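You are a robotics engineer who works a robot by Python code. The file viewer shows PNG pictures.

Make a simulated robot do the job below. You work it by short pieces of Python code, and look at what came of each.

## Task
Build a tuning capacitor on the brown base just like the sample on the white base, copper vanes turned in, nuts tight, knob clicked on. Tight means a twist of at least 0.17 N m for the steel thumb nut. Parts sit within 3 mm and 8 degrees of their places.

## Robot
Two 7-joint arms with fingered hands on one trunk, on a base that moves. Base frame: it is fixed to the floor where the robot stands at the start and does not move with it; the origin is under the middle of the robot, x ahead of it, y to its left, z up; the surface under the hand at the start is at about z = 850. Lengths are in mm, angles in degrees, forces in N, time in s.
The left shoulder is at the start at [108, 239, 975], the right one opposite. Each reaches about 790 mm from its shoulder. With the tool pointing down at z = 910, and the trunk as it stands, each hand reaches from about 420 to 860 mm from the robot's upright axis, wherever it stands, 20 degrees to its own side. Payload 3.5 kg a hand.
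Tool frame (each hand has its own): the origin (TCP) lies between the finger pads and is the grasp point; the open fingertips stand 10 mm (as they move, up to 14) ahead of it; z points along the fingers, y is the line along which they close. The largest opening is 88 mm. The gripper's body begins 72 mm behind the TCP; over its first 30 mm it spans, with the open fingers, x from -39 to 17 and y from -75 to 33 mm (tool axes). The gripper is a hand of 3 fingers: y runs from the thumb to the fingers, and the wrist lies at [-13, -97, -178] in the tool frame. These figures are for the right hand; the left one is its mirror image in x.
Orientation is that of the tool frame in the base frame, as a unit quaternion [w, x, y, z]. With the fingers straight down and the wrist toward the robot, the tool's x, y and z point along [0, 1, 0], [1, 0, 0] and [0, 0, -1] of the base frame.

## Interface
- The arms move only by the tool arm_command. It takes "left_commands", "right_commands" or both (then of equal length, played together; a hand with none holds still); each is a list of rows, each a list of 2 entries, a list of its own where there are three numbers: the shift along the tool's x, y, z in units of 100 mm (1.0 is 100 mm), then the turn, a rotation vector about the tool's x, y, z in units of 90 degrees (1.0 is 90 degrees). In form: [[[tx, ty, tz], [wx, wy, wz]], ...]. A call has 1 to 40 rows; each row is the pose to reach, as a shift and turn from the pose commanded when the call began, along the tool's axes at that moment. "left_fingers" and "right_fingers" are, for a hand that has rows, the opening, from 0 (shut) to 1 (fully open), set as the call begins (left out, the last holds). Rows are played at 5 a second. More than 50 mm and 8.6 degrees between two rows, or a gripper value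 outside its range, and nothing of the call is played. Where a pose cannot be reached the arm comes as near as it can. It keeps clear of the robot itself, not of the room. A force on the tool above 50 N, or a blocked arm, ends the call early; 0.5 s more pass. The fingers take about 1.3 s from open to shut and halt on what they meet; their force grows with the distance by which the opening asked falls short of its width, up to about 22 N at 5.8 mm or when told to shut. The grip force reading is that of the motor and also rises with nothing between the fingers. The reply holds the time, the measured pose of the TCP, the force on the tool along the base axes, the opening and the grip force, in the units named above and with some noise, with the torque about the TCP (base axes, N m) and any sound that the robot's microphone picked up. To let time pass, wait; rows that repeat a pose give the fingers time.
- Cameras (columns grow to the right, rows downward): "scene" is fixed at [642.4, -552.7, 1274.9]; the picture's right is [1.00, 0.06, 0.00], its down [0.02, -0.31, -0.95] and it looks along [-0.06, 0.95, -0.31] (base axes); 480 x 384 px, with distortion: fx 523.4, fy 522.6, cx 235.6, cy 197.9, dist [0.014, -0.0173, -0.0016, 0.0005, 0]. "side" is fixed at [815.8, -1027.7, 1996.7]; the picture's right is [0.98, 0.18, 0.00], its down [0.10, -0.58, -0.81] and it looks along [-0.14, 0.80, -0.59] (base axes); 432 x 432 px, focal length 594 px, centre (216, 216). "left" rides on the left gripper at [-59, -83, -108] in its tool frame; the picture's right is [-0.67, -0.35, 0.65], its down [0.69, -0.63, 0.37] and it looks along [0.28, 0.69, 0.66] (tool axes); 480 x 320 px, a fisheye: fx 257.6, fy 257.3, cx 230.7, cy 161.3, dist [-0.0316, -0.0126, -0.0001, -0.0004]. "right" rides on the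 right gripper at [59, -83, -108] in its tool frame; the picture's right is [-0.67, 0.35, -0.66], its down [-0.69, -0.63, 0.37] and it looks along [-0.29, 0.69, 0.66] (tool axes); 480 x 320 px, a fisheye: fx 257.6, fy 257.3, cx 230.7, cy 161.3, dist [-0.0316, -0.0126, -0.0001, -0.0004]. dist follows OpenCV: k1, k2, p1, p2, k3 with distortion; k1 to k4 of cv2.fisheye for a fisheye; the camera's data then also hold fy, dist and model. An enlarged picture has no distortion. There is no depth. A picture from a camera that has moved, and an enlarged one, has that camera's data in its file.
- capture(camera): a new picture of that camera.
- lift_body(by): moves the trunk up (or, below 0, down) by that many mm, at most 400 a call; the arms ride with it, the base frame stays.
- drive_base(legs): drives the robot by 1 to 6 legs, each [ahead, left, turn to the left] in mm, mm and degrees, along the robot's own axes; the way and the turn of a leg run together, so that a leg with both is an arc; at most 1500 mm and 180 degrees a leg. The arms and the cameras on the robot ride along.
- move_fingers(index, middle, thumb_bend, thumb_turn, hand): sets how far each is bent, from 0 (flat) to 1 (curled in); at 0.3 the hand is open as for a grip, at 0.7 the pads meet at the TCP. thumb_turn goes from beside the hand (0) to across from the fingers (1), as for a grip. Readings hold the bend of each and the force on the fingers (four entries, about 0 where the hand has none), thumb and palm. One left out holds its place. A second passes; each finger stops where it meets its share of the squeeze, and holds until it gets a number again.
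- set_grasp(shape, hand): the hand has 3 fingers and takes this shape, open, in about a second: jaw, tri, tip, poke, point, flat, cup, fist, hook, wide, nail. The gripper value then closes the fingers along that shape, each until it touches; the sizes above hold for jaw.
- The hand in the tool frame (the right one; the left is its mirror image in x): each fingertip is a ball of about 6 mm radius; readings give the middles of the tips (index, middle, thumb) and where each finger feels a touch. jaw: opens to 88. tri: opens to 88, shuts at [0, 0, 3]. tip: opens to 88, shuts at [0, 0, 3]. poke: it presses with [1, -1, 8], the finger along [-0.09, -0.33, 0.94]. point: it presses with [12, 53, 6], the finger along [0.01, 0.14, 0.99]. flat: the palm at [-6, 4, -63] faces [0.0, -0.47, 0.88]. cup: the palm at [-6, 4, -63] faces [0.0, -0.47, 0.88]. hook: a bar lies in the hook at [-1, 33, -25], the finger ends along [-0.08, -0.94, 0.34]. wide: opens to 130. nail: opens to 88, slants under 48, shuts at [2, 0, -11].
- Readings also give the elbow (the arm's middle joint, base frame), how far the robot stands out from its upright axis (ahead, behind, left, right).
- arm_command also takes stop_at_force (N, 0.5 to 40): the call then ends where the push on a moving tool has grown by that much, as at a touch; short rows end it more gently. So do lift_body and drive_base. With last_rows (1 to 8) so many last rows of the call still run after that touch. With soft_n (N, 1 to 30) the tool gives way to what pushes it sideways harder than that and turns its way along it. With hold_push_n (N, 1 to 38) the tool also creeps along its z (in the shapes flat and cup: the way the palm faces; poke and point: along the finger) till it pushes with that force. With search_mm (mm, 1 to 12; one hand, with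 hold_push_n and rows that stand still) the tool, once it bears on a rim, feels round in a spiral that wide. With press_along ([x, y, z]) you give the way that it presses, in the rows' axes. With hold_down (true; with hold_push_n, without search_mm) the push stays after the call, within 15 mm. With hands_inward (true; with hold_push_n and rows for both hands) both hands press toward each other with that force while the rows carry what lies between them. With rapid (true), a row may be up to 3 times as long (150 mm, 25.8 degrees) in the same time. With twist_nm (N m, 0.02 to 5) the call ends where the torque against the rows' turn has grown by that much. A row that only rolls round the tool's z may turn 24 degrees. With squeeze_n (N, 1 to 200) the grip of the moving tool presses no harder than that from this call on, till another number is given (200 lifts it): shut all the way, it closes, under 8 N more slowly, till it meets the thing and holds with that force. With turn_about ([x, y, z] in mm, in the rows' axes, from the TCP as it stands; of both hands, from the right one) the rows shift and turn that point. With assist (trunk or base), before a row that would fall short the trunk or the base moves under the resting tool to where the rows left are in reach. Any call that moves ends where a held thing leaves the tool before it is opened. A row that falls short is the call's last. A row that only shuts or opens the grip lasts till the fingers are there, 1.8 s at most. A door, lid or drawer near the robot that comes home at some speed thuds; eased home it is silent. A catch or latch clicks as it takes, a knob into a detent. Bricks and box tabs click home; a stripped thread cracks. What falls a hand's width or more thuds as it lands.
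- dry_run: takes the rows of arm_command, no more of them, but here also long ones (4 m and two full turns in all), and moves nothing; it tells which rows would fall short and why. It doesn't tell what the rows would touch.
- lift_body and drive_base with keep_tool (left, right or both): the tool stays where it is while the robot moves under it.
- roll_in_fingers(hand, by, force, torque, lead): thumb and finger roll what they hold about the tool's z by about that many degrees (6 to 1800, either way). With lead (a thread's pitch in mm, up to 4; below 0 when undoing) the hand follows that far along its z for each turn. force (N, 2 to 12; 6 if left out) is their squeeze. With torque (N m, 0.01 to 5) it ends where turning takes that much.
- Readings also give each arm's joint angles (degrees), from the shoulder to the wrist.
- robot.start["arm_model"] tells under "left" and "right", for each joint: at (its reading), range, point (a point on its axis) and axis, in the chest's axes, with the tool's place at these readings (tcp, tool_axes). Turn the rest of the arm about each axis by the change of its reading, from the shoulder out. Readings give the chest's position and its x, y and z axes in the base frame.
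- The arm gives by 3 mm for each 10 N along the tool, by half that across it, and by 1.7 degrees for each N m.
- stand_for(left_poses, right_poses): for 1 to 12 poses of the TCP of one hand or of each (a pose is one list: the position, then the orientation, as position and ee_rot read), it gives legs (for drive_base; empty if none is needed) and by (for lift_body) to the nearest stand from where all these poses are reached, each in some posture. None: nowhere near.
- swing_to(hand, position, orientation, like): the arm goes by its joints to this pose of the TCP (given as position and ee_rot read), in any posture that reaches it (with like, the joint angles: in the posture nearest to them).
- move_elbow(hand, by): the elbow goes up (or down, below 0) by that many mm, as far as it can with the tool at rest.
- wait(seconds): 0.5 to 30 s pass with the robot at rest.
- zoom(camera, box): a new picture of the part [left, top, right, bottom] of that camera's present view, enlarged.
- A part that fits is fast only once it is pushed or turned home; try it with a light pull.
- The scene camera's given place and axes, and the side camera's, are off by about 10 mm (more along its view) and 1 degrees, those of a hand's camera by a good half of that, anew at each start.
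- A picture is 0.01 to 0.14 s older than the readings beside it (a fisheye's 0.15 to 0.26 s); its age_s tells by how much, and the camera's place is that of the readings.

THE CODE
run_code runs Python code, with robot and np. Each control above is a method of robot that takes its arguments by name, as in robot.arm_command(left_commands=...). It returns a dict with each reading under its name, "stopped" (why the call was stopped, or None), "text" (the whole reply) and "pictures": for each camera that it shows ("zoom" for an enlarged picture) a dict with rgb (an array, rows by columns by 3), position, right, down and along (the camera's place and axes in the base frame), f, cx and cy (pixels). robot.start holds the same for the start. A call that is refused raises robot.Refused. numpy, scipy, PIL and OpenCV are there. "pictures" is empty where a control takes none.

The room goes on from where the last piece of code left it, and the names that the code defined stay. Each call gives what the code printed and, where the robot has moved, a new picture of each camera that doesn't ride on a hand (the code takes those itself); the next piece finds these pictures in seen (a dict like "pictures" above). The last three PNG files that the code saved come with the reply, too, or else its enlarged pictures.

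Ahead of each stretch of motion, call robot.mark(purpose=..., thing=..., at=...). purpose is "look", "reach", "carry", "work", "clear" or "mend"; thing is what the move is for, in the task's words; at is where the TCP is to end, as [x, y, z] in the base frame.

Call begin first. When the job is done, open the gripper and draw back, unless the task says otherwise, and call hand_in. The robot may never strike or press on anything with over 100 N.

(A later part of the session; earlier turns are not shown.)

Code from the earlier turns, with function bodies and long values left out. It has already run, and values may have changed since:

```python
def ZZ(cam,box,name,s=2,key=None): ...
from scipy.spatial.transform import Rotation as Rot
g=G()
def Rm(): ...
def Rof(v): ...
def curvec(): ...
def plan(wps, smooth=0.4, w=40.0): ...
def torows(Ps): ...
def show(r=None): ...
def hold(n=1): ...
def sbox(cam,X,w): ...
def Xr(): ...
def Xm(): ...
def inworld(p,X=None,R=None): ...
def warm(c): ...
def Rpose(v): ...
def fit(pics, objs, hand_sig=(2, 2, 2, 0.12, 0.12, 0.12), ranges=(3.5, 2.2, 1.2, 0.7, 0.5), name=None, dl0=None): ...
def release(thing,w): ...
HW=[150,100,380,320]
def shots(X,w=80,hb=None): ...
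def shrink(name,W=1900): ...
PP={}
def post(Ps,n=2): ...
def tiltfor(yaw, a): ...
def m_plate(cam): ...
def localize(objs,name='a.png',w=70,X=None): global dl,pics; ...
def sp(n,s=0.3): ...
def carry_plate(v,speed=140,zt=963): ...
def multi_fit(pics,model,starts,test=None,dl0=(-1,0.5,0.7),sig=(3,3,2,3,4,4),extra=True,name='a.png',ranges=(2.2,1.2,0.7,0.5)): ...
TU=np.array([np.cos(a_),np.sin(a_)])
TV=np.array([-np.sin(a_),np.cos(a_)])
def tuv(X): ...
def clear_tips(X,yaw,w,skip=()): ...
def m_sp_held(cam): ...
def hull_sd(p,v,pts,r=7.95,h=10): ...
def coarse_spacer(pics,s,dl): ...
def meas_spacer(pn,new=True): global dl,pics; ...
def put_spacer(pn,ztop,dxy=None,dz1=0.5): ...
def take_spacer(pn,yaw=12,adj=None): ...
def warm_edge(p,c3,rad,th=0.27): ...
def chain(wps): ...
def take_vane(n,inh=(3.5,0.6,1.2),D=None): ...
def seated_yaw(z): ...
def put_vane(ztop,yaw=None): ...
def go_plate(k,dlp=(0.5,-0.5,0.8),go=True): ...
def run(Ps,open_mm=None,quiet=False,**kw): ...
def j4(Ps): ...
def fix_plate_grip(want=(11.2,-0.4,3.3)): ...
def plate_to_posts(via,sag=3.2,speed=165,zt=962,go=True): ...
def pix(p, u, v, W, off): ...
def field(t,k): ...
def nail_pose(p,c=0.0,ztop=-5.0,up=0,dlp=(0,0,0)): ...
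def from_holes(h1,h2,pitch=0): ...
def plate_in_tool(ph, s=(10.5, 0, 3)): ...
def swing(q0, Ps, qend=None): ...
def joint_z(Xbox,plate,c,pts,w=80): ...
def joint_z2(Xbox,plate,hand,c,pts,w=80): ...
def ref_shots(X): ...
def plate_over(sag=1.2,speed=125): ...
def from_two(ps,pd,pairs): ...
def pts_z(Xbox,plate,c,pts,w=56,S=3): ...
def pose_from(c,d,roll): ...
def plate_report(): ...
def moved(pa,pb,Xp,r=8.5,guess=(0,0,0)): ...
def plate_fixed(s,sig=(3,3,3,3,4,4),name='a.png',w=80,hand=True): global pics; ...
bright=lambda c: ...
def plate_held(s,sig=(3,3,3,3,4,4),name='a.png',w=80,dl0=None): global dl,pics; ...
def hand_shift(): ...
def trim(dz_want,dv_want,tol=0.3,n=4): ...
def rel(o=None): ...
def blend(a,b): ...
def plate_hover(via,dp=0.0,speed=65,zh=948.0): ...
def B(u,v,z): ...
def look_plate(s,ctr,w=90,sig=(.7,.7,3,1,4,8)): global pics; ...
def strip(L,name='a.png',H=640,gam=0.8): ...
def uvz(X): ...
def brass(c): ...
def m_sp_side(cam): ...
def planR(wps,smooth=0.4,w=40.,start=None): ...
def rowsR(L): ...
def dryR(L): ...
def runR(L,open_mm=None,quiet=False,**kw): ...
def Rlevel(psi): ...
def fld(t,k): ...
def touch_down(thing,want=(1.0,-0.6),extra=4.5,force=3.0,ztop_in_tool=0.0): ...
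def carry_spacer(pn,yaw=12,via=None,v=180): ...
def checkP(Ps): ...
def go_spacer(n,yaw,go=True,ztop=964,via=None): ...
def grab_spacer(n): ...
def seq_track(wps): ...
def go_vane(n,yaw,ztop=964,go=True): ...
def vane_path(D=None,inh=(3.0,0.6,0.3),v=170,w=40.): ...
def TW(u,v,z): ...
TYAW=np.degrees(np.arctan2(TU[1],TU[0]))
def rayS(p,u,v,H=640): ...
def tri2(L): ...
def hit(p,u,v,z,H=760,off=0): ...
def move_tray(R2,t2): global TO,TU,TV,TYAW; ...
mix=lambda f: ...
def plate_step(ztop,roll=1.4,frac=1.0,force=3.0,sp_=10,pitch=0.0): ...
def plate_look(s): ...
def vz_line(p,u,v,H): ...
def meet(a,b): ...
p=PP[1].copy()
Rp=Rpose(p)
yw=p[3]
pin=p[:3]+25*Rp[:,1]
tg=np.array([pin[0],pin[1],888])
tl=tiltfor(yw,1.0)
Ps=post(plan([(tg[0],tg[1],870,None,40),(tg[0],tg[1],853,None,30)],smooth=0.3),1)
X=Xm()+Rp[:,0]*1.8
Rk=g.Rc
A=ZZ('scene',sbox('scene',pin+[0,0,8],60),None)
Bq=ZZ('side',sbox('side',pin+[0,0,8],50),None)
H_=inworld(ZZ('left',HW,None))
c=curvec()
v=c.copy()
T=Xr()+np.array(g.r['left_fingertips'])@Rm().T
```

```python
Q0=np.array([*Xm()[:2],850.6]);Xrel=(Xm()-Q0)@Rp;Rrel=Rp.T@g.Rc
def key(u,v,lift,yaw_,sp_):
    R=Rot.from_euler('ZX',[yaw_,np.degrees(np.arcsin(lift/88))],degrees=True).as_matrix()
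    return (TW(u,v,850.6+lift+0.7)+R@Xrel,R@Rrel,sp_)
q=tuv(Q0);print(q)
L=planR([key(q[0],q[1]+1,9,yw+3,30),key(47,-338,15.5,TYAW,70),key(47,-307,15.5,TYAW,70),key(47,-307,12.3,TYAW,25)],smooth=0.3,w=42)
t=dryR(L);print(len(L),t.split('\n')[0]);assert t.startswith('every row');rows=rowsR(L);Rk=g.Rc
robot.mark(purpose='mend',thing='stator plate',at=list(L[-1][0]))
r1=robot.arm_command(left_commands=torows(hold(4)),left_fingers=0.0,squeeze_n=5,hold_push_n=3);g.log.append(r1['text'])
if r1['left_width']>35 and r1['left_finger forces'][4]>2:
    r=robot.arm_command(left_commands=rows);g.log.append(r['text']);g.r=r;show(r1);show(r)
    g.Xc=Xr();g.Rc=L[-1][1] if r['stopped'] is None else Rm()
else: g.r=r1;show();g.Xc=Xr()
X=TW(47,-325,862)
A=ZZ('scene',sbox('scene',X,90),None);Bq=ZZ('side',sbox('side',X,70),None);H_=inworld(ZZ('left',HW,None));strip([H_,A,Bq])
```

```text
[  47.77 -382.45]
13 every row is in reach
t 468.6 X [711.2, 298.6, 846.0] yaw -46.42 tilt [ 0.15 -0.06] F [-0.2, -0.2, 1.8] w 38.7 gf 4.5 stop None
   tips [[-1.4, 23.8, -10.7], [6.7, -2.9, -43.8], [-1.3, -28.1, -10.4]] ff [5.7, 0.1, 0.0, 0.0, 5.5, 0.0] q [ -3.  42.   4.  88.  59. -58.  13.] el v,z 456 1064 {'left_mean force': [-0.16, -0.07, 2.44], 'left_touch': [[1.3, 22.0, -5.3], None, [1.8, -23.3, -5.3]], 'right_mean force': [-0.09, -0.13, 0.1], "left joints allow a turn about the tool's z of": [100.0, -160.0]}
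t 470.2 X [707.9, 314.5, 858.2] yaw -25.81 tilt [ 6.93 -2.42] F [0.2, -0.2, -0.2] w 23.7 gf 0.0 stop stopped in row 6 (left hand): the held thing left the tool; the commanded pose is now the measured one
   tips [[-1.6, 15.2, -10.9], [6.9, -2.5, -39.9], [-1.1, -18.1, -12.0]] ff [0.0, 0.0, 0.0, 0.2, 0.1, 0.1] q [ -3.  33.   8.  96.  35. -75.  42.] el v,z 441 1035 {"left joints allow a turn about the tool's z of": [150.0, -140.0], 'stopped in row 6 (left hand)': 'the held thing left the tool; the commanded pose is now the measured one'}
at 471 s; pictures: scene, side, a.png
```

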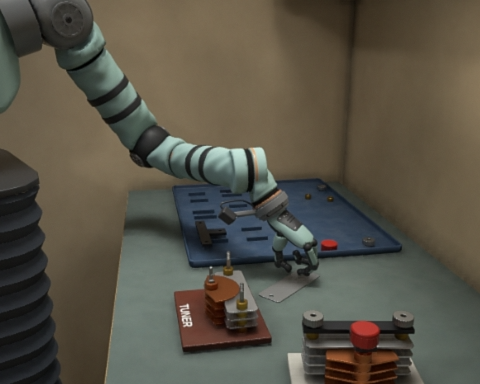

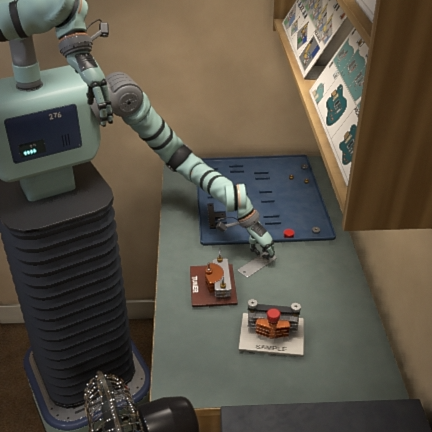

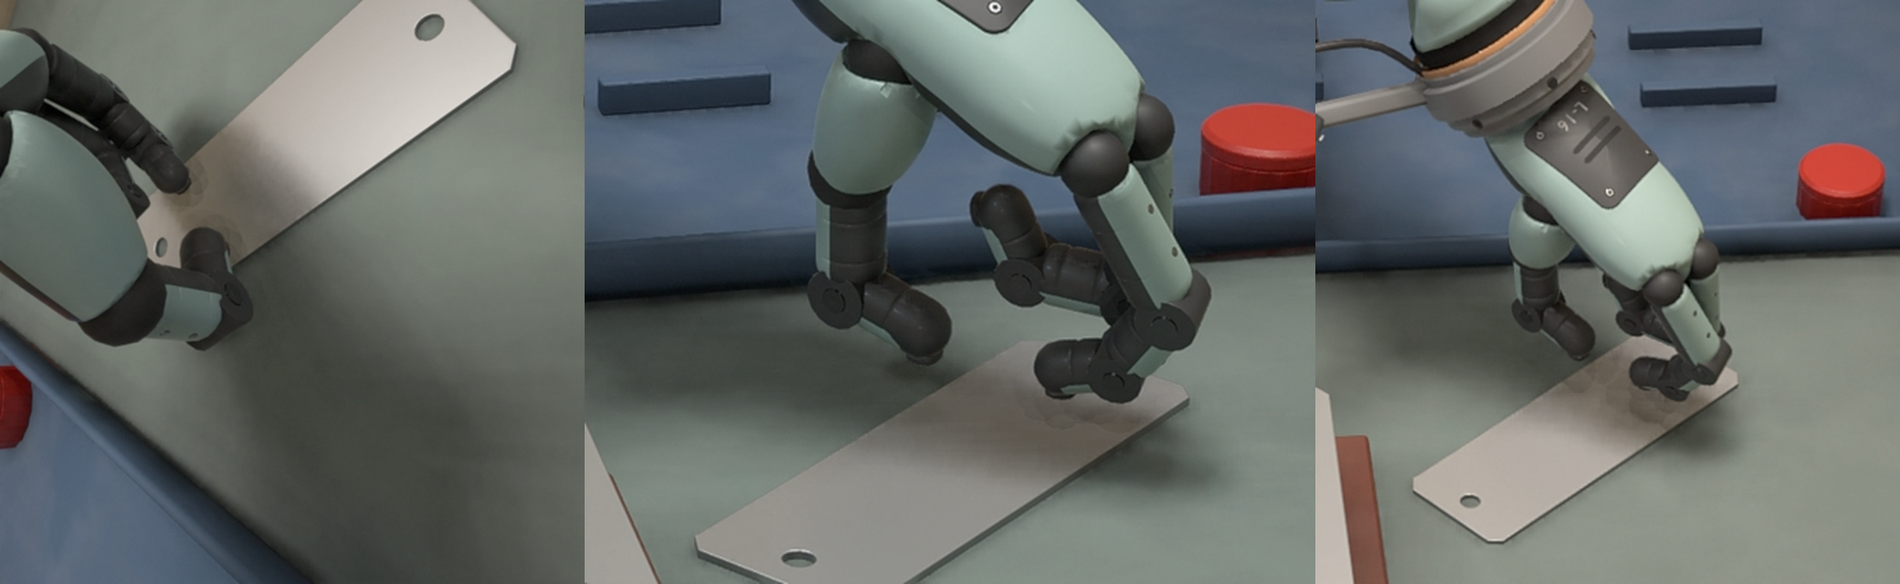

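```python
A=ZZ('side',sbox('side',X,70),None)
h1=hit(A,1470-1315,500,852.6,H=584);print(h1)
best=None
for y0 in (-36,-33,-30):
    s=np.array([*(h1+53.8*Rpose([0,0,0,y0,0,0])[:,1]),y0,0,0]);pics=shots(s[:3],w=100)
    o,_,sd=fit(pics[1:],[(m_plate,s,(2,2,.1,2,.1,.1),None)],name='a.png');n=sum(f[2] for f in g.fitinfo);print(o[0],g.fitinfo)
    if best is None or n>best[0]: best=(n,o[0])
PP[1]=plate_fixed(best[1],sig=(2,2,.1,2,.1,.1),w=100);print(tuv(PP[1]))
```

```text
[663.25 244.7  852.6 ]
[694.87 287.86 852.57 -35.7   -0.01  -0.06] [('scene', 0, 83, 120), ('side', 0, 79, 122)]
[695.42 288.73 852.58 -35.49  -0.06  -0.03] [('scene', 0, 58, 118), ('side', 0, 80, 116)]
[690.48 290.73 852.6  -30.38   0.02  -0.02] [('scene', 0, 33, 52), ('side', 0, 43, 68)]
plate [695.   287.97 852.55 -35.72  -0.04  -0.12] [('scene', 0, 82, 115), ('side', 0, 78, 121)] in tool (readings) [-29.98   0.03   1.86] axes [[0.978, 0.172, 0.122], [0.127, -0.017, -0.992]]
[  29.79 -389.05]
at 471 s; pictures: a.png
```

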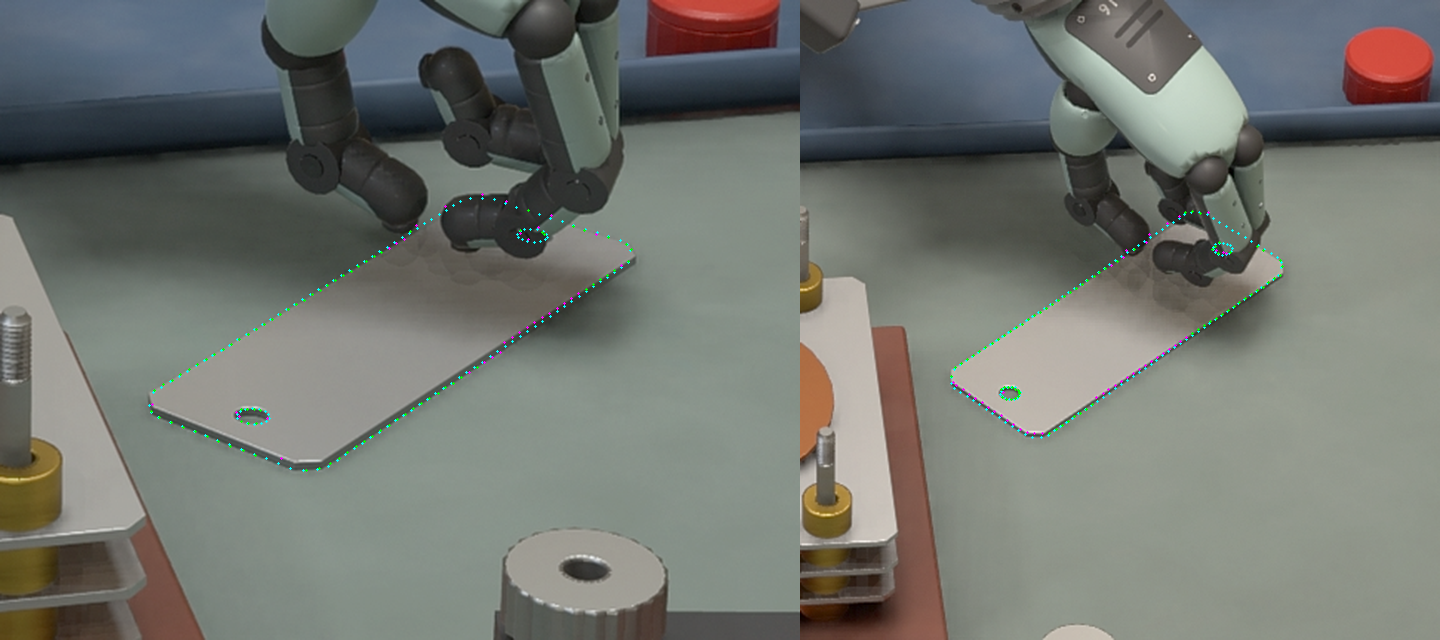

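```python
p=PP[1].copy();p[2]=852.6;p[4:]=0;PP[1]=p;Rp=Rpose(p);yw=p[3];pin=p[:3]+5*Rp[:,1]
tl=np.array(tiltfor(yw,-0.1));X=Xm();robot.mark(purpose='mend',thing='stator plate',at=[pin[0],pin[1],846])
tg=pin+0.8*Rp[:,0]
Ps=plan([(tg[0],tg[1],857,yw,45,tl),(tg[0],tg[1],850,None,25)],smooth=0.3,w=20);Ps=post(Ps,1)
r=run(Ps,open_mm=48);Rk=g.Rc
T=Xr()+np.array(g.r['left_fingertips'])@Rm().T;print(((T-pin)@Rp).round(1))
off=((T[0]+T[2])/2-pin)@Rp;X=Xm()-Rp[:,0]*off[0]*0.7-Rp[:,1]*off[1]*0.7
r=run(plan([(X[0],X[1],X[2]-2,None,10),(X[0],X[1],X[2]-9,None,7)],smooth=0.2),stop_at_force=3.0);g.Rc=Rk
r=run(hold(3),hold_push_n=3);g.Rc=Rk
A=ZZ('scene',sbox('scene',pin+[0,0,8],60),None);Bq=ZZ('side',sbox('side',pin+[0,0,8],50),None);H_=inworld(ZZ('left',HW,None));strip([H_,A,Bq])
T=Xr()+np.array(g.r['left_fingertips'])@Rm().T;print(((T-pin)@Rp).round(1))
```

```text
t 472.6 X [698.4, 289.1, 847.9] yaw -36.10 tilt [-0.15  0.05] F [0.0, 0.1, 0.8] w 48.9 gf 0.0 stop None
   tips [[-0.8, 29.0, -9.7], [6.9, -2.5, -39.9], [0.5, -29.9, -10.7]] ff [0.1, 0.1, 0.0, 0.0, 0.0, 0.1] q [ -4.  36.   6.  93.  47. -64.  29.] el v,z 450 1045 {"left joints allow a turn about the tool's z of": [130.0, -150.0]}
   cmd [698.57 291.56 850.  ] reading-cmd [-0.17 -2.46 -2.1 ]
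[[ 31.1  -3.1   5. ]
 [ -0.4   4.9  35.2]
 [-27.8  -1.4   6. ]]
t 474.1 X [698.9, 291.1, 847.1] yaw -36.10 tilt [-0.05  0.1 ] F [0.1, 0.1, 0.6] w 48.5 gf 0.0 stop stopped in row 5 (left hand): the force on the tool changed by as much as was asked; the commanded pose now lies on the row's line, as far along as the tool got
   tips [[0.4, 30.0, -10.2], [6.9, -2.5, -39.9], [0.1, -30.9, -11.5]] ff [0.1, 0.1, 0.1, 0.0, 0.5, 0.1] q [ -4.  36.   6.  93.  47. -64.  29.] el v,z 449 1044 {'left_touch': [None, None, [3.1, -26.6, -3.5]], "left joints allow a turn about the tool's z of": [130.0, -150.0], 'stopped in row 5 (left hand)': "the force on the tool changed by as much as was asked; the commanded pose now lies on the row's line, as far along as the tool got"}
   cmd [698.9 291.1 847.1] reading-cmd [ 0.36 -2.39  6.1 ]
t 474.9 X [699.5, 290.6, 847.1] yaw -36.10 tilt [-0.05  0.1 ] F [-0.3, -0.2, 2.3] w 48.5 gf 0.2 stop None
   tips [[0.4, 30.0, -10.2], [6.9, -2.5, -39.9], [0.1, -30.9, -11.5]] ff [0.3, 0.1, 0.0, 0.0, 2.5, 0.1] q [ -4.  36.   6.  93.  47. -64.  29.] el v,z 451 1046 {'left_mean force': [-0.23, 0.09, 2.59], 'left_touch': [[-2.5, 27.7, -3.5], None, [3.3, -26.7, -3.0]], 'right_mean force': [0.16, -0.03, 0.54], "left joints allow a turn about the tool's z of": [130.0, -150.0]}
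   cmd [699.5 290.6 847.1] reading-cmd [ 0.6 -0.5  0. ]
[[ 32.1  -0.    4.7]
 [ -0.3   6.8  34.4]
 [-28.8   0.1   6. ]]
at 475 s; pictures: scene, side, a.png
```

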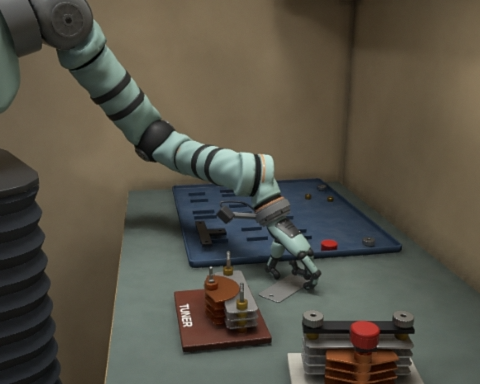

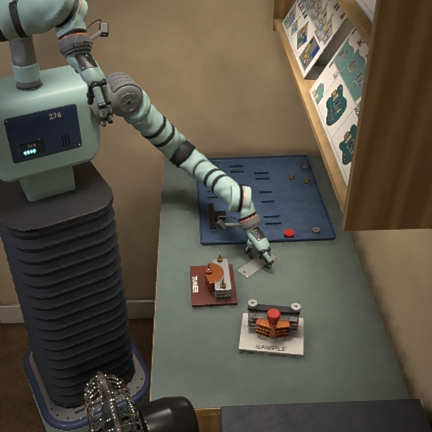

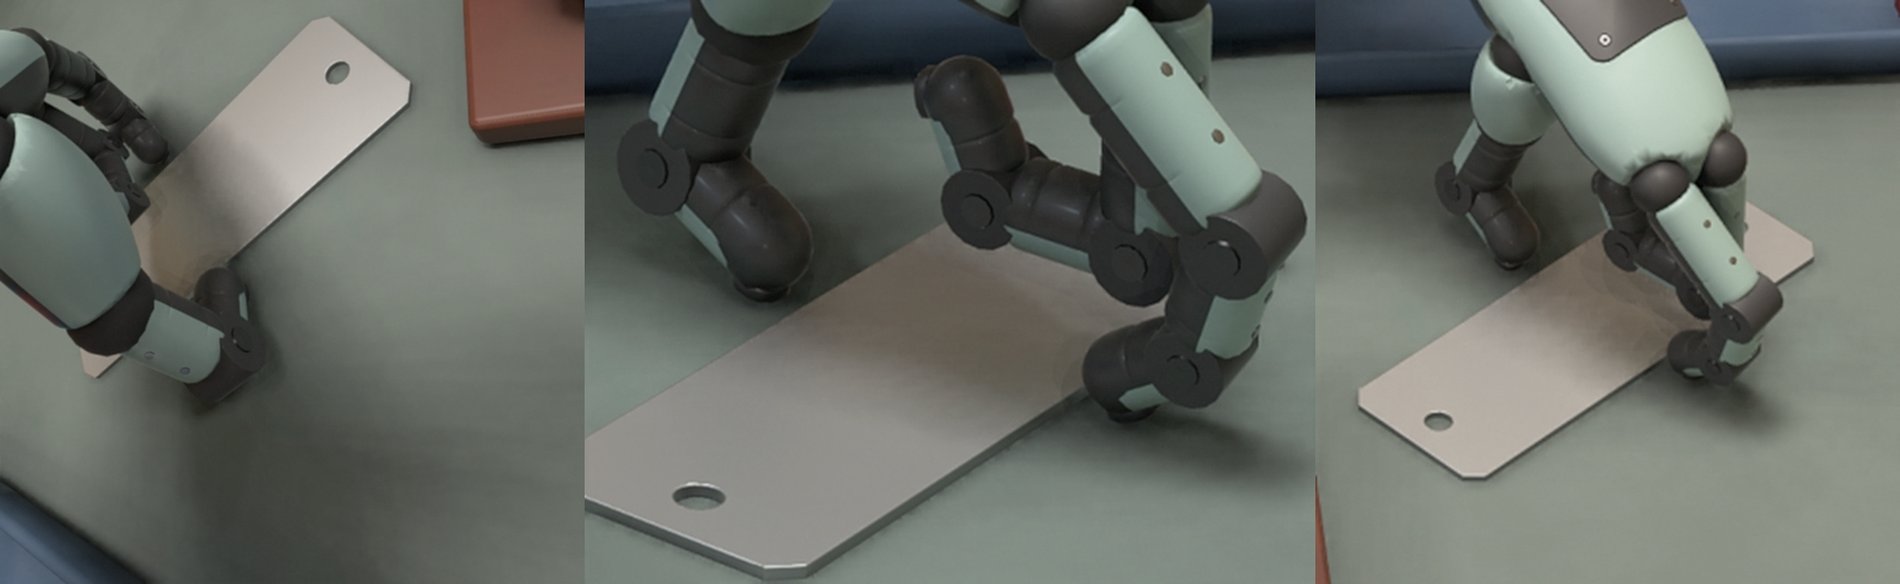

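```python
c=curvec();v=c.copy();v[4:6]=c[4:6]-np.array(tiltfor(yw,0.3))
r=run(np.repeat([v],4,0),open_mm=0,squeeze_n=4,hold_push_n=3);g.Rc=Rof(v)
if r['left_width']>35:
    tg=TW(47,-358,g.Xc[2]);robot.mark(purpose='mend',thing='stator plate',at=list(tg))
    Ps=plan([(*tg,TYAW-0.4,40,tiltfor(TYAW,-0.4))],smooth=0.4,w=30);assert checkP(Ps)
    r=run(Ps,hold_push_n=2);g.Rc=Rof(Ps[-1]) if r['stopped'] is None else Rm()
    PP[1]=plate_fixed(np.array([*TW(47,-363,852.6),TYAW,0,0]),sig=(3,3,.5,4,1,1),w=90);print(tuv(PP[1]))
    ZZ('scene',sbox('scene',TW(47,-358,856),48),'b.png',s=3)
```

```text
t 476.2 X [698.9, 291.3, 845.9] yaw -36.15 tilt [0.15 0.21] F [0.8, -0.8, 2.6] w 39.2 gf 4.0 stop None
   tips [[-1.3, 25.6, -11.2], [6.7, -2.6, -44.2], [0.6, -26.1, -11.1]] ff [4.7, 0.1, 0.1, 0.1, 3.3, 0.0] q [ -4.  36.   6.  93.  47. -64.  29.] el v,z 450 1043 {'left_mean force': [0.66, 0.16, 2.01], 'left_touch': [[1.3, 22.2, -6.6], None, [2.3, -21.1, -5.7]], 'right_mean force': [0.22, 0.03, 0.07], "left joints allow a turn about the tool's z of": [120.0, -150.0]}
   cmd [698.9 291.3 845.9] reading-cmd [-0.6  0.7 -1.2]
11 every row is in reach j4 max 95 j6 min -89 j7 max 75 el v max 446 end [  3.  16.  18.  94.  14. -89.  75.]
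t 478.9 X [704.4, 321.6, 846.2] yaw 12.34 tilt [-0.2  0.3] F [-0.2, 0.2, 1.9] w 38.9 gf 4.0 stop None
   tips [[-1.3, 25.6, -11.2], [6.9, -2.6, -45.8], [0.6, -26.1, -11.1]] ff [4.0, 0.1, 0.1, 0.0, 4.2, 0.0] q [  2.  16.  19.  95.  14. -89.  74.] el v,z 381 1001 {'left_touch': [[1.6, 22.1, -5.6], None, [1.8, -21.6, -4.7]], "left joints allow a turn about the tool's z of": [170.0, -110.0]}
   cmd [704.4 321.6 846.2] reading-cmd [-0.27 -0.53  0.3 ]
plate [704.71 316.98 852.89   9.91  -0.81   2.54] [('scene', 0, 97, 115), ('side', 0, 82, 111)] in tool (readings) [-4.58 -0.77 -6.68] axes [[0.999, 0.05, 0.006], [0.004, 0.039, -0.999]]
[  45.86 -363.02]
at 479 s; pictures: scene, side, a.png, b.png
```

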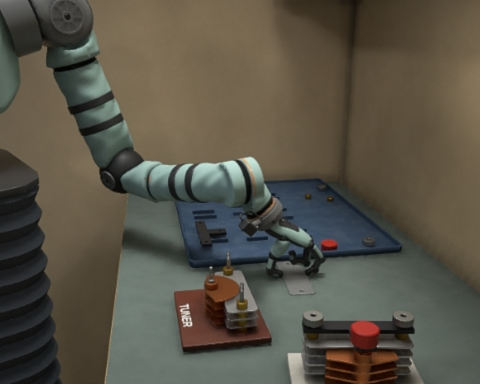

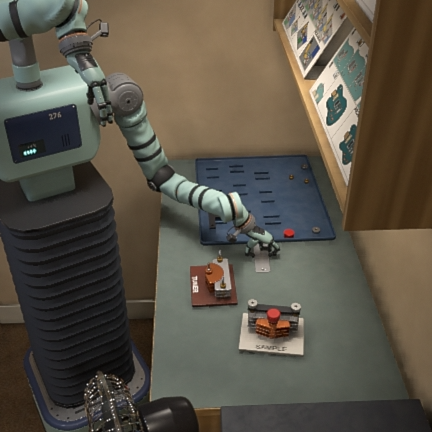

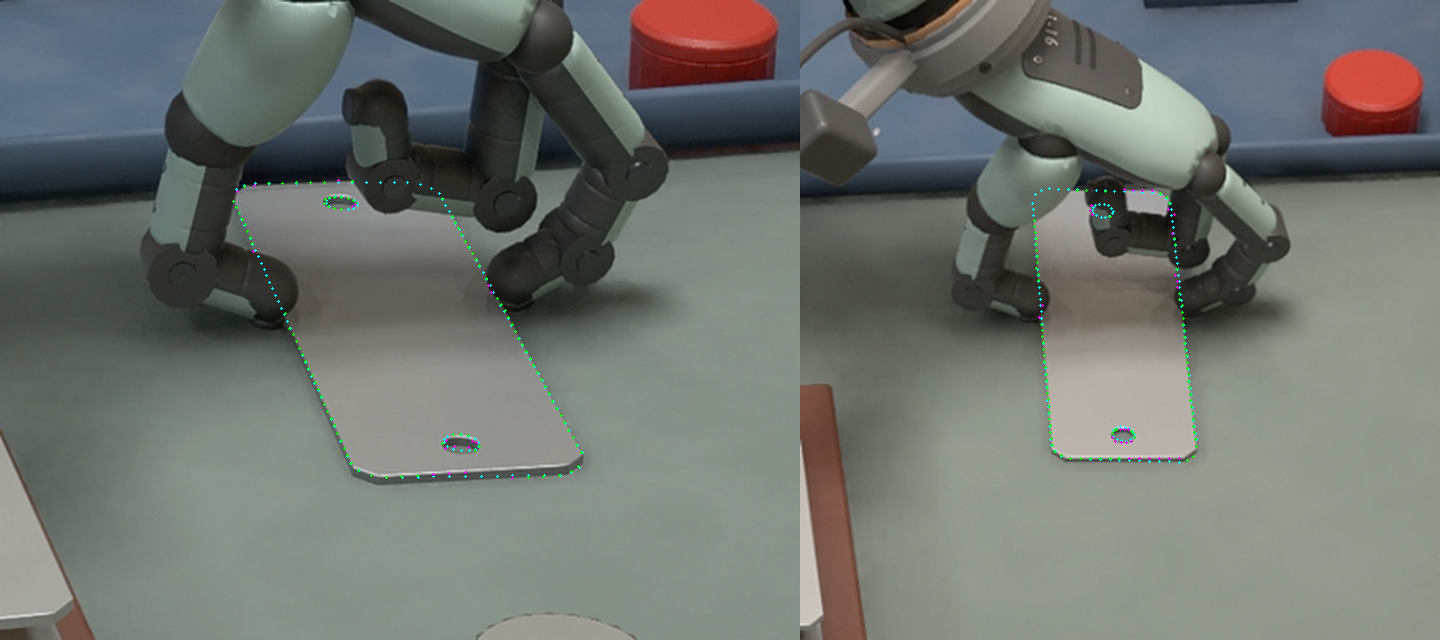

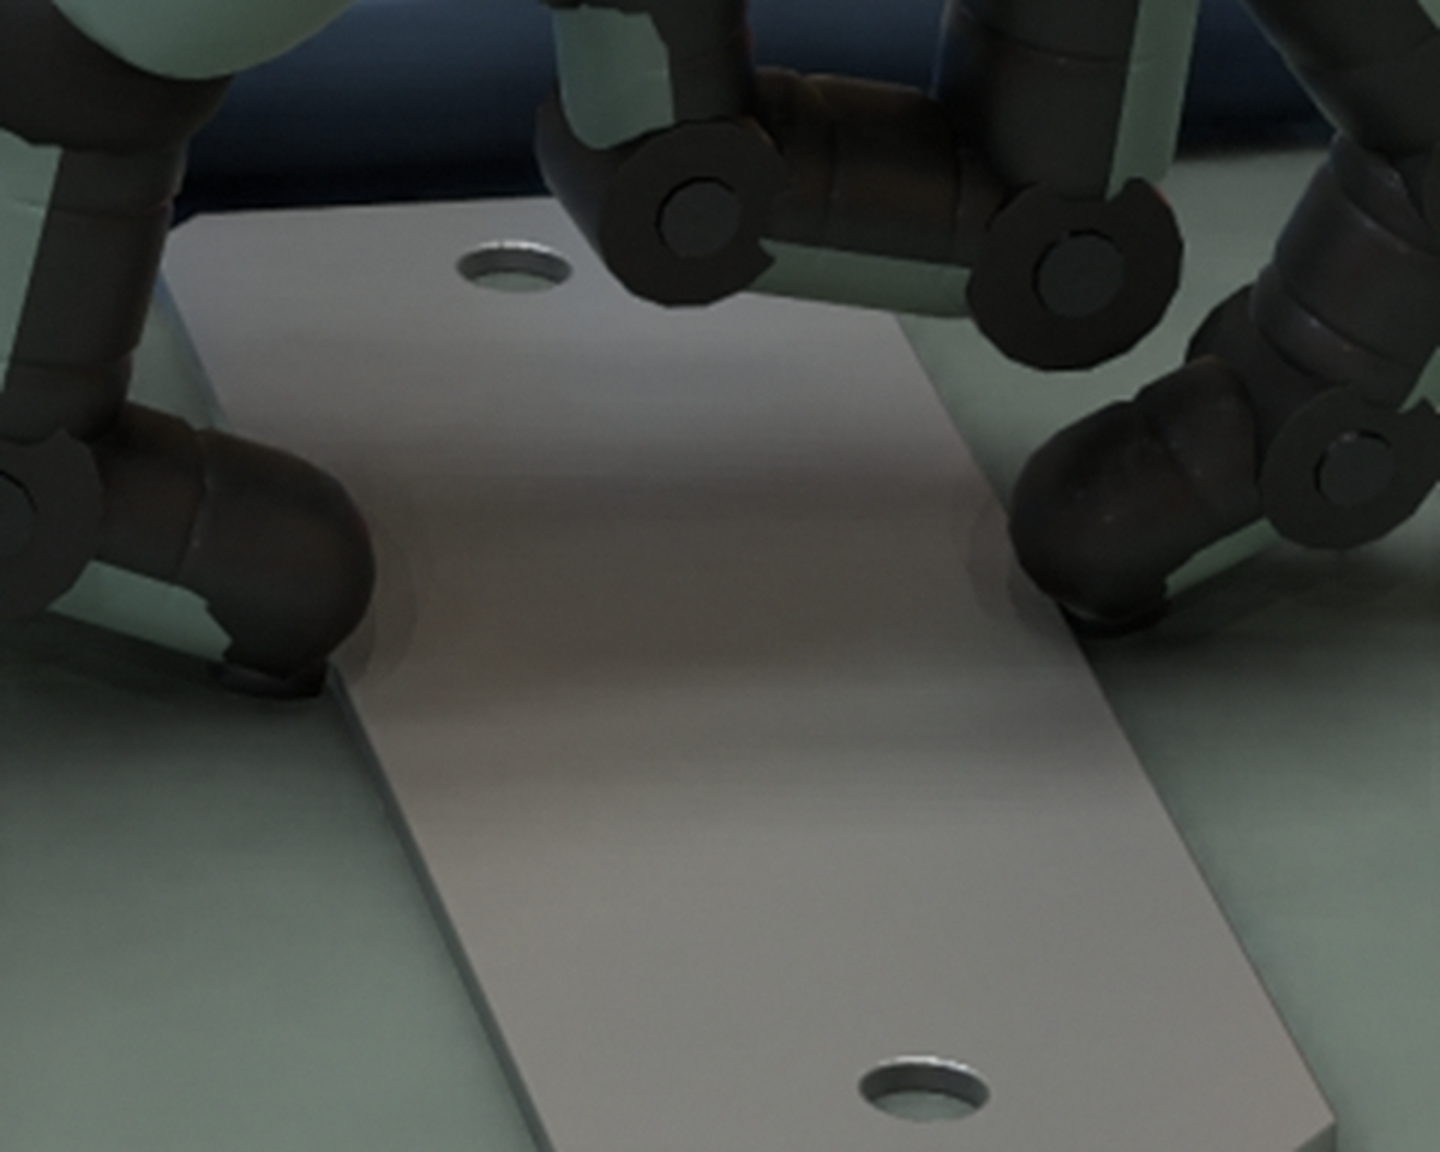

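```python
X=Xm();d=np.array([*TV,0])
tg=X+d*31+[0,0,13.5];robot.mark(purpose='mend',thing='stator plate',at=list(tg))
Ps=plan([(*(X+[0,0,16.5]),None,38),(*(X+d*31+[0,0,16.5]),None,60),(*tg,None,25)],smooth=0.25)
r=run(Ps)
X=TW(47,-330,862)
A=ZZ('scene',sbox('scene',X,80),None);Bq=ZZ('side',sbox('side',X,64),None);H_=inworld(ZZ('left',HW,None));strip([H_,A,Bq])
```

```text
t 480.5 X [699.4, 352.4, 858.8] yaw 12.34 tilt [-0.2  0.3] F [0.7, 0.2, -1.0] w 38.4 gf 4.5 stop None
   tips [[-1.3, 25.6, -11.2], [6.9, -2.6, -45.8], [0.6, -26.1, -11.1]] ff [2.6, 0.1, 0.0, 0.0, 2.7, 0.0] q [ -1.  16.  22. 100.  18. -91.  71.] el v,z 403 998 {'left_touch': [[2.5, 21.9, -5.3], None, [2.6, -22.3, -5.3]], "left joints allow a turn about the tool's z of": [290.0, -120.0]}
   cmd [697.33 351.78 859.7 ] reading-cmd [ 2.07  0.62 -0.9 ]
at 481 s; pictures: scene, side, a.png
```

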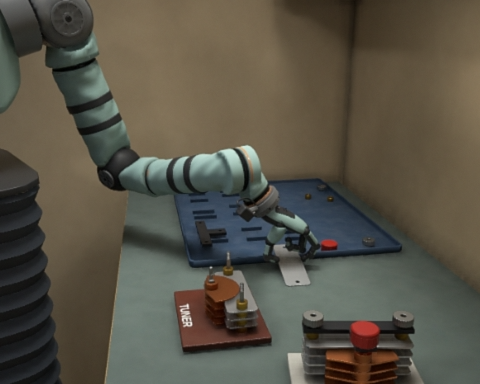

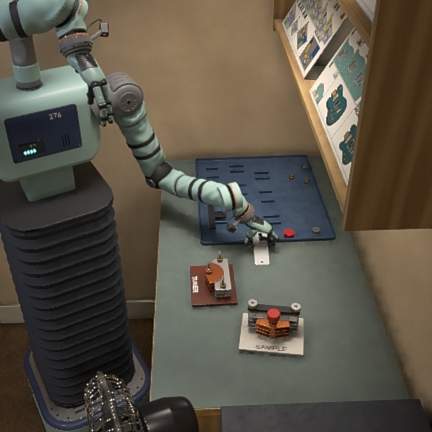

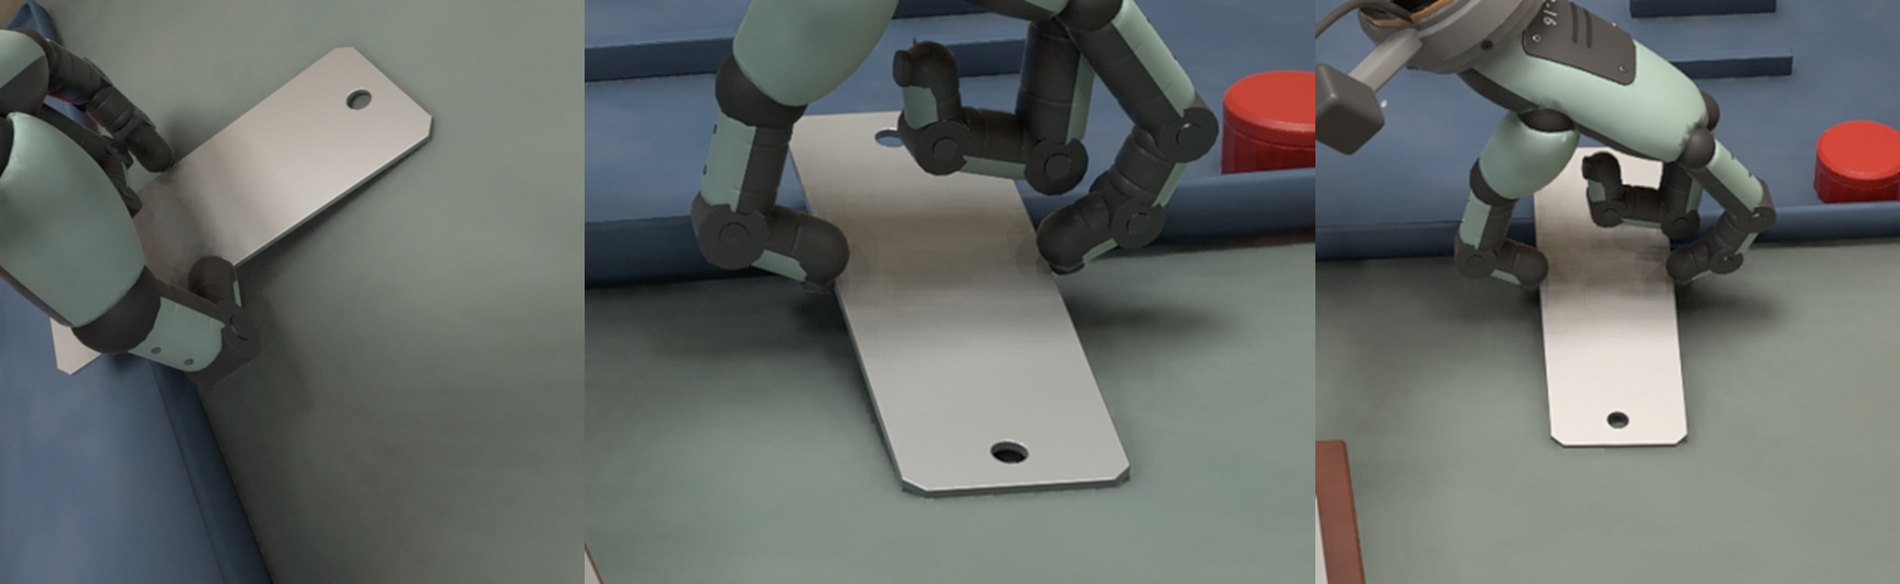

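```python
X=Xm();r=run(plan([(X[0],X[1],X[2]-3,None,15)],smooth=0.2),quiet=True)
release('stator plate',50)
s=np.array([*TW(47,-332,860.7),9.9,0,0]);s[4:6]=7.3*TU
PP[1]=plate_fixed(s,sig=(3,3,1.5,3,2,2),w=90);R=Rpose(PP[1]);print(tuv(PP[1]),'pitch,roll',np.degrees(np.arcsin([R[2,1],-R[2,0]])))
```

```text
plate [698.09 346.57 863.36  10.96   8.04   3.19] [('scene', 0, 88, 126), ('side', 0, 107, 116)] in tool (readings) [-5.54 -1.52 -7.95] axes [[0.988, 0.033, -0.148], [-0.149, 0.016, -0.989]]
[  46.17 -332.69] pitch,roll [8.5 1.6]
at 482 s; pictures: scene, side, a.png
```

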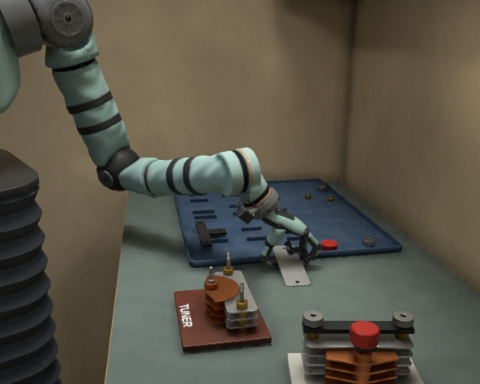

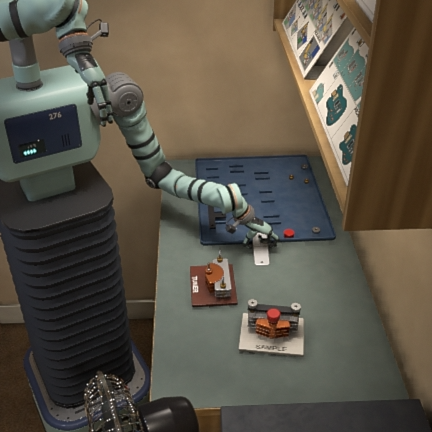

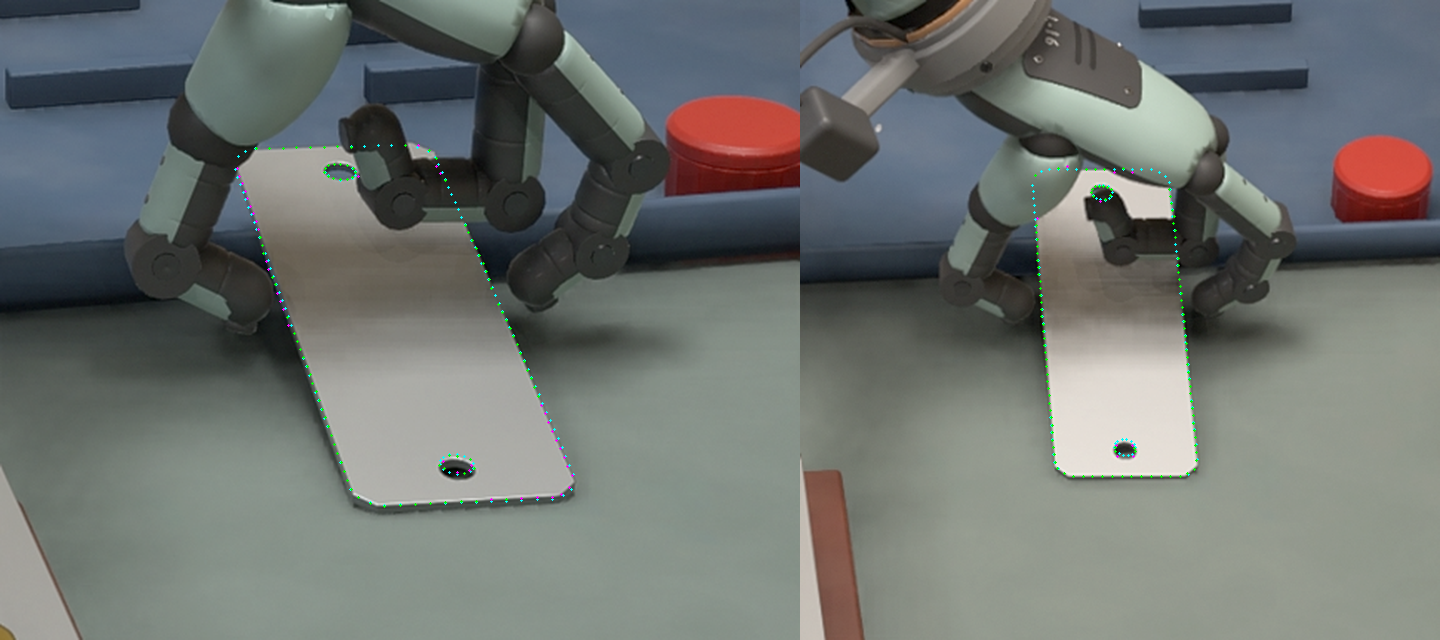

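```python
X=Xm();robot.mark(purpose='reach',thing='stator plate',at=[X[0],X[1]+3,866])
tl=np.array(tiltfor(11,1.0))+6*TU
r=run(plan([(X[0],X[1],X[2]+12,None,50),(X[0]-1,X[1]+1,884,11,50,tl)],smooth=0.3),quiet=True)
g.r=robot.set_grasp(shape='jaw',hand='left');show()
s=PP[1].copy();s[2]=862.6;s[4:6]=9*np.array([np.cos(np.radians(11)),np.sin(np.radians(11))])
pics=shots(s[:3],w=80);o,dl,sd=fit(pics,[(m_plate,s,(2,2,.7,2,1,.3),None)],name='a.png',ranges=(1.6,1.1,.7,.5),dl0=Xr()-g.Xc);shrink('a.png');p=o[0];R=Rpose(p);PP[1]=p
print(p,g.fitinfo,tuv(p),'pitch,roll',np.degrees(np.arcsin([R[2,1],-R[2,0]])),'near end bottom',(p[:3]+R@[0,-64,-2])[2],dl[:3])
```

```text
t 484.6 X [695.8, 354.1, 883.2] yaw 10.52 tilt [5.84 0.21] F [0.3, 0.0, -0.3] w 76.7 gf 0.1 stop None
   tips [[-4.3, 47.6, 2.3], [9.3, 44.0, 3.0], [-0.9, -48.7, 2.5]] ff [0.0, 0.1, 0.0, 0.0, 0.0, 0.0] q [   0.   16.   21.  103.   18. -100.   71.] el v,z 395 1003 {}
[698.09 346.4  863.49  10.99   8.13   2.46] [('left', 0, 67, 99), ('scene', 0, 89, 125), ('side', 0, 128, 134)] [  46.12 -332.87] pitch,roll [8.45 0.86] near end bottom 852.116034080494 [-0.61  0.39  1.58]
at 485 s; pictures: scene, side, a.png
```

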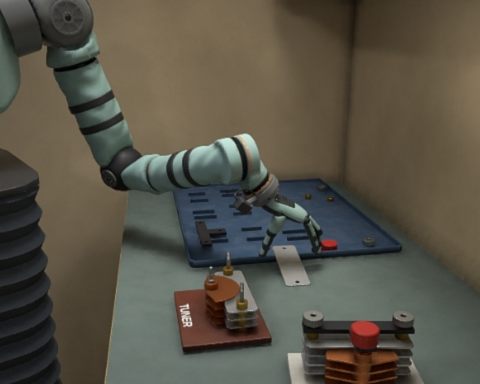

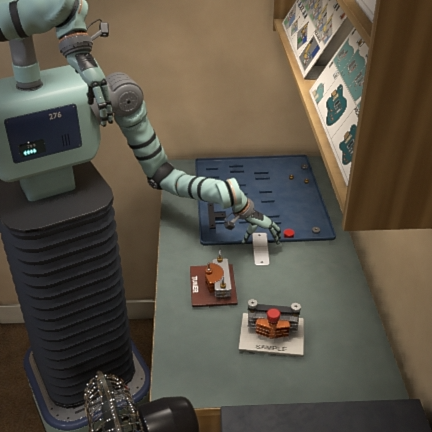

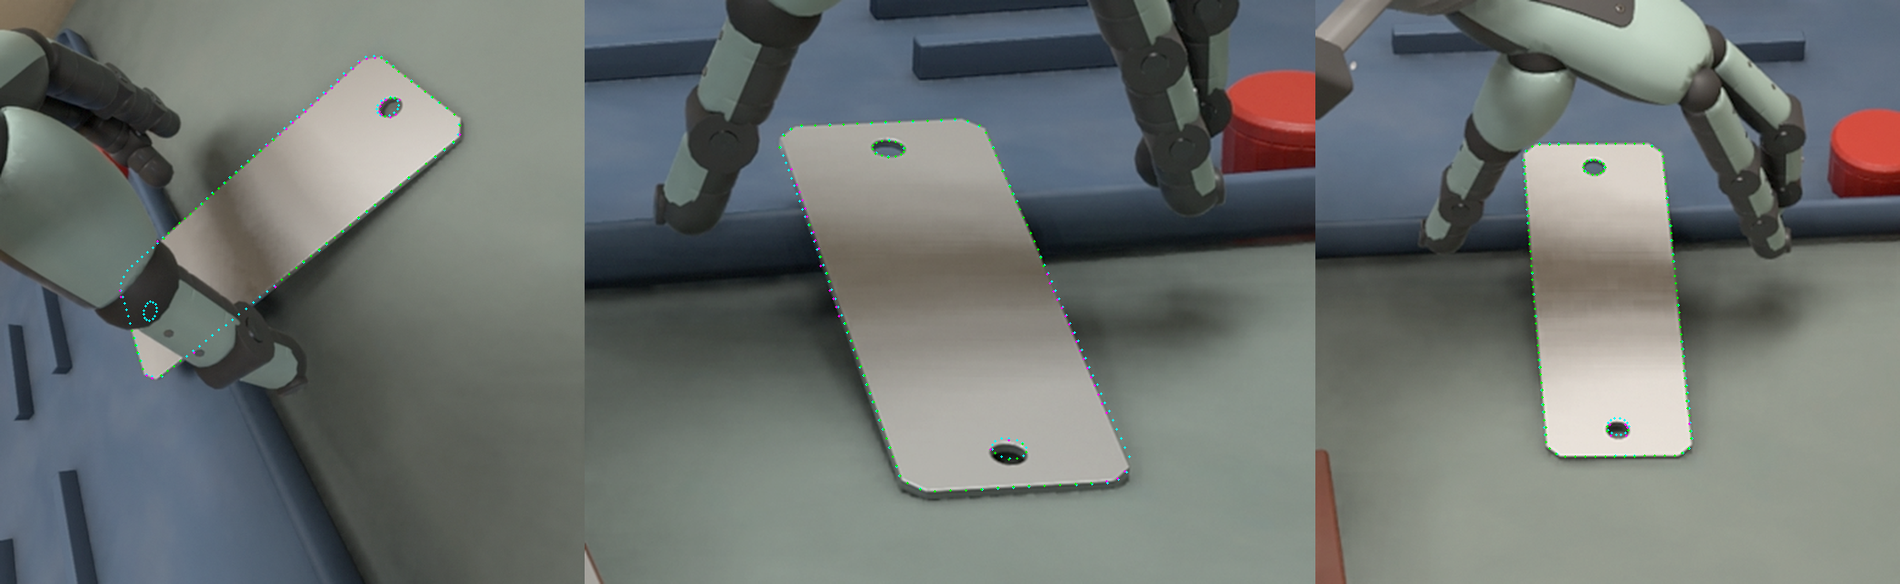

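```python
hf,hn=from_two(pics[1],pics[2],[((888,148),(1594,167)),((1008,453),(1618,429))]);print(hf,hn,np.linalg.norm(hf-hn))
ax=(hf-hn)/np.linalg.norm(hf-hn);yw=np.degrees(np.arctan2(ax[1],ax[0]))-90;pit=np.degrees(np.arcsin(ax[2]));eu=np.array([np.cos(np.radians(yw)),np.sin(np.radians(yw))])
p=np.array([*(hf+hn)/2,yw,*(pit*eu)]);R=Rpose(p);print(p,pit,'near end bottom',(p[:3]+R@[0,-64,-2])[2])
```

```text
[688.   399.08 871.11] [708.17 295.11 853.86] 107.3106857038229
[698.08 347.09 862.49  10.98   9.08   1.76] 9.249797204040009 near end bottom 850.2277943435579
at 485 s; pictures: none, as the robot has not moved
```

```python
p[2]=862.7;PP[1]=p;Rp=Rpose(p)
Rg=Rp@Rof([0,0,0,0,*(np.array(tiltfor(0,1.0))+[3.0,0])])
Xg=p[:3]+Rp@np.array([0.3,8.7,3.0])-(Xr()-g.Xc)*[1,1,0]+[0,0,0.3]
L=planR([(Xg+Rp[:,2]*11,Rg,35),(Xg,None,22)],smooth=0.3,w=20);L+=L[-1:]*2;print(dryR(L).split('\n')[0],len(L))
robot.mark(purpose='reach',thing='stator plate',at=list(Xg))
r=runR(L,open_mm=52,squeeze_n=7.9)
g.box=Xm()+[0,0,8];A=ZZ('scene',sbox('scene',g.box,56),'a.png',s=3);Bq=ZZ('side',sbox('side',g.box,48),'b.png',s=2)
print('in tool (reading)',(p[:3]-Xr())@g.Rc)
```

```text
every row is in reach 8
t 486.5 X [697.9, 354.6, 867.0] yaw 10.46 tilt [11.92  1.58] F [0.2, 1.1, 0.0] w 52.6 gf 0.1 stop None
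   tips [[-5.3, 31.5, 2.7], [8.4, 32.6, 3.0], [0.2, -32.9, 3.2]] ff [0.0, 0.1, 0.0, 0.0, 0.0, 0.0] q [   2.   17.   18.   98.   13. -101.   71.] el v,z 383 1004 {'left_mean force': [0.17, 0.22, -0.43], 'right_mean force': [0.43, 0.04, 0.35], "left joints allow a turn about the tool's z of": [300.0, -110.0]}
   cmd [697.36 353.79 867.36] reading-cmd [ 0.54  0.81 -0.36]
in tool (reading) [-8.15 -1.3   2.61]
at 487 s; pictures: scene, side, a.png, b.png
```

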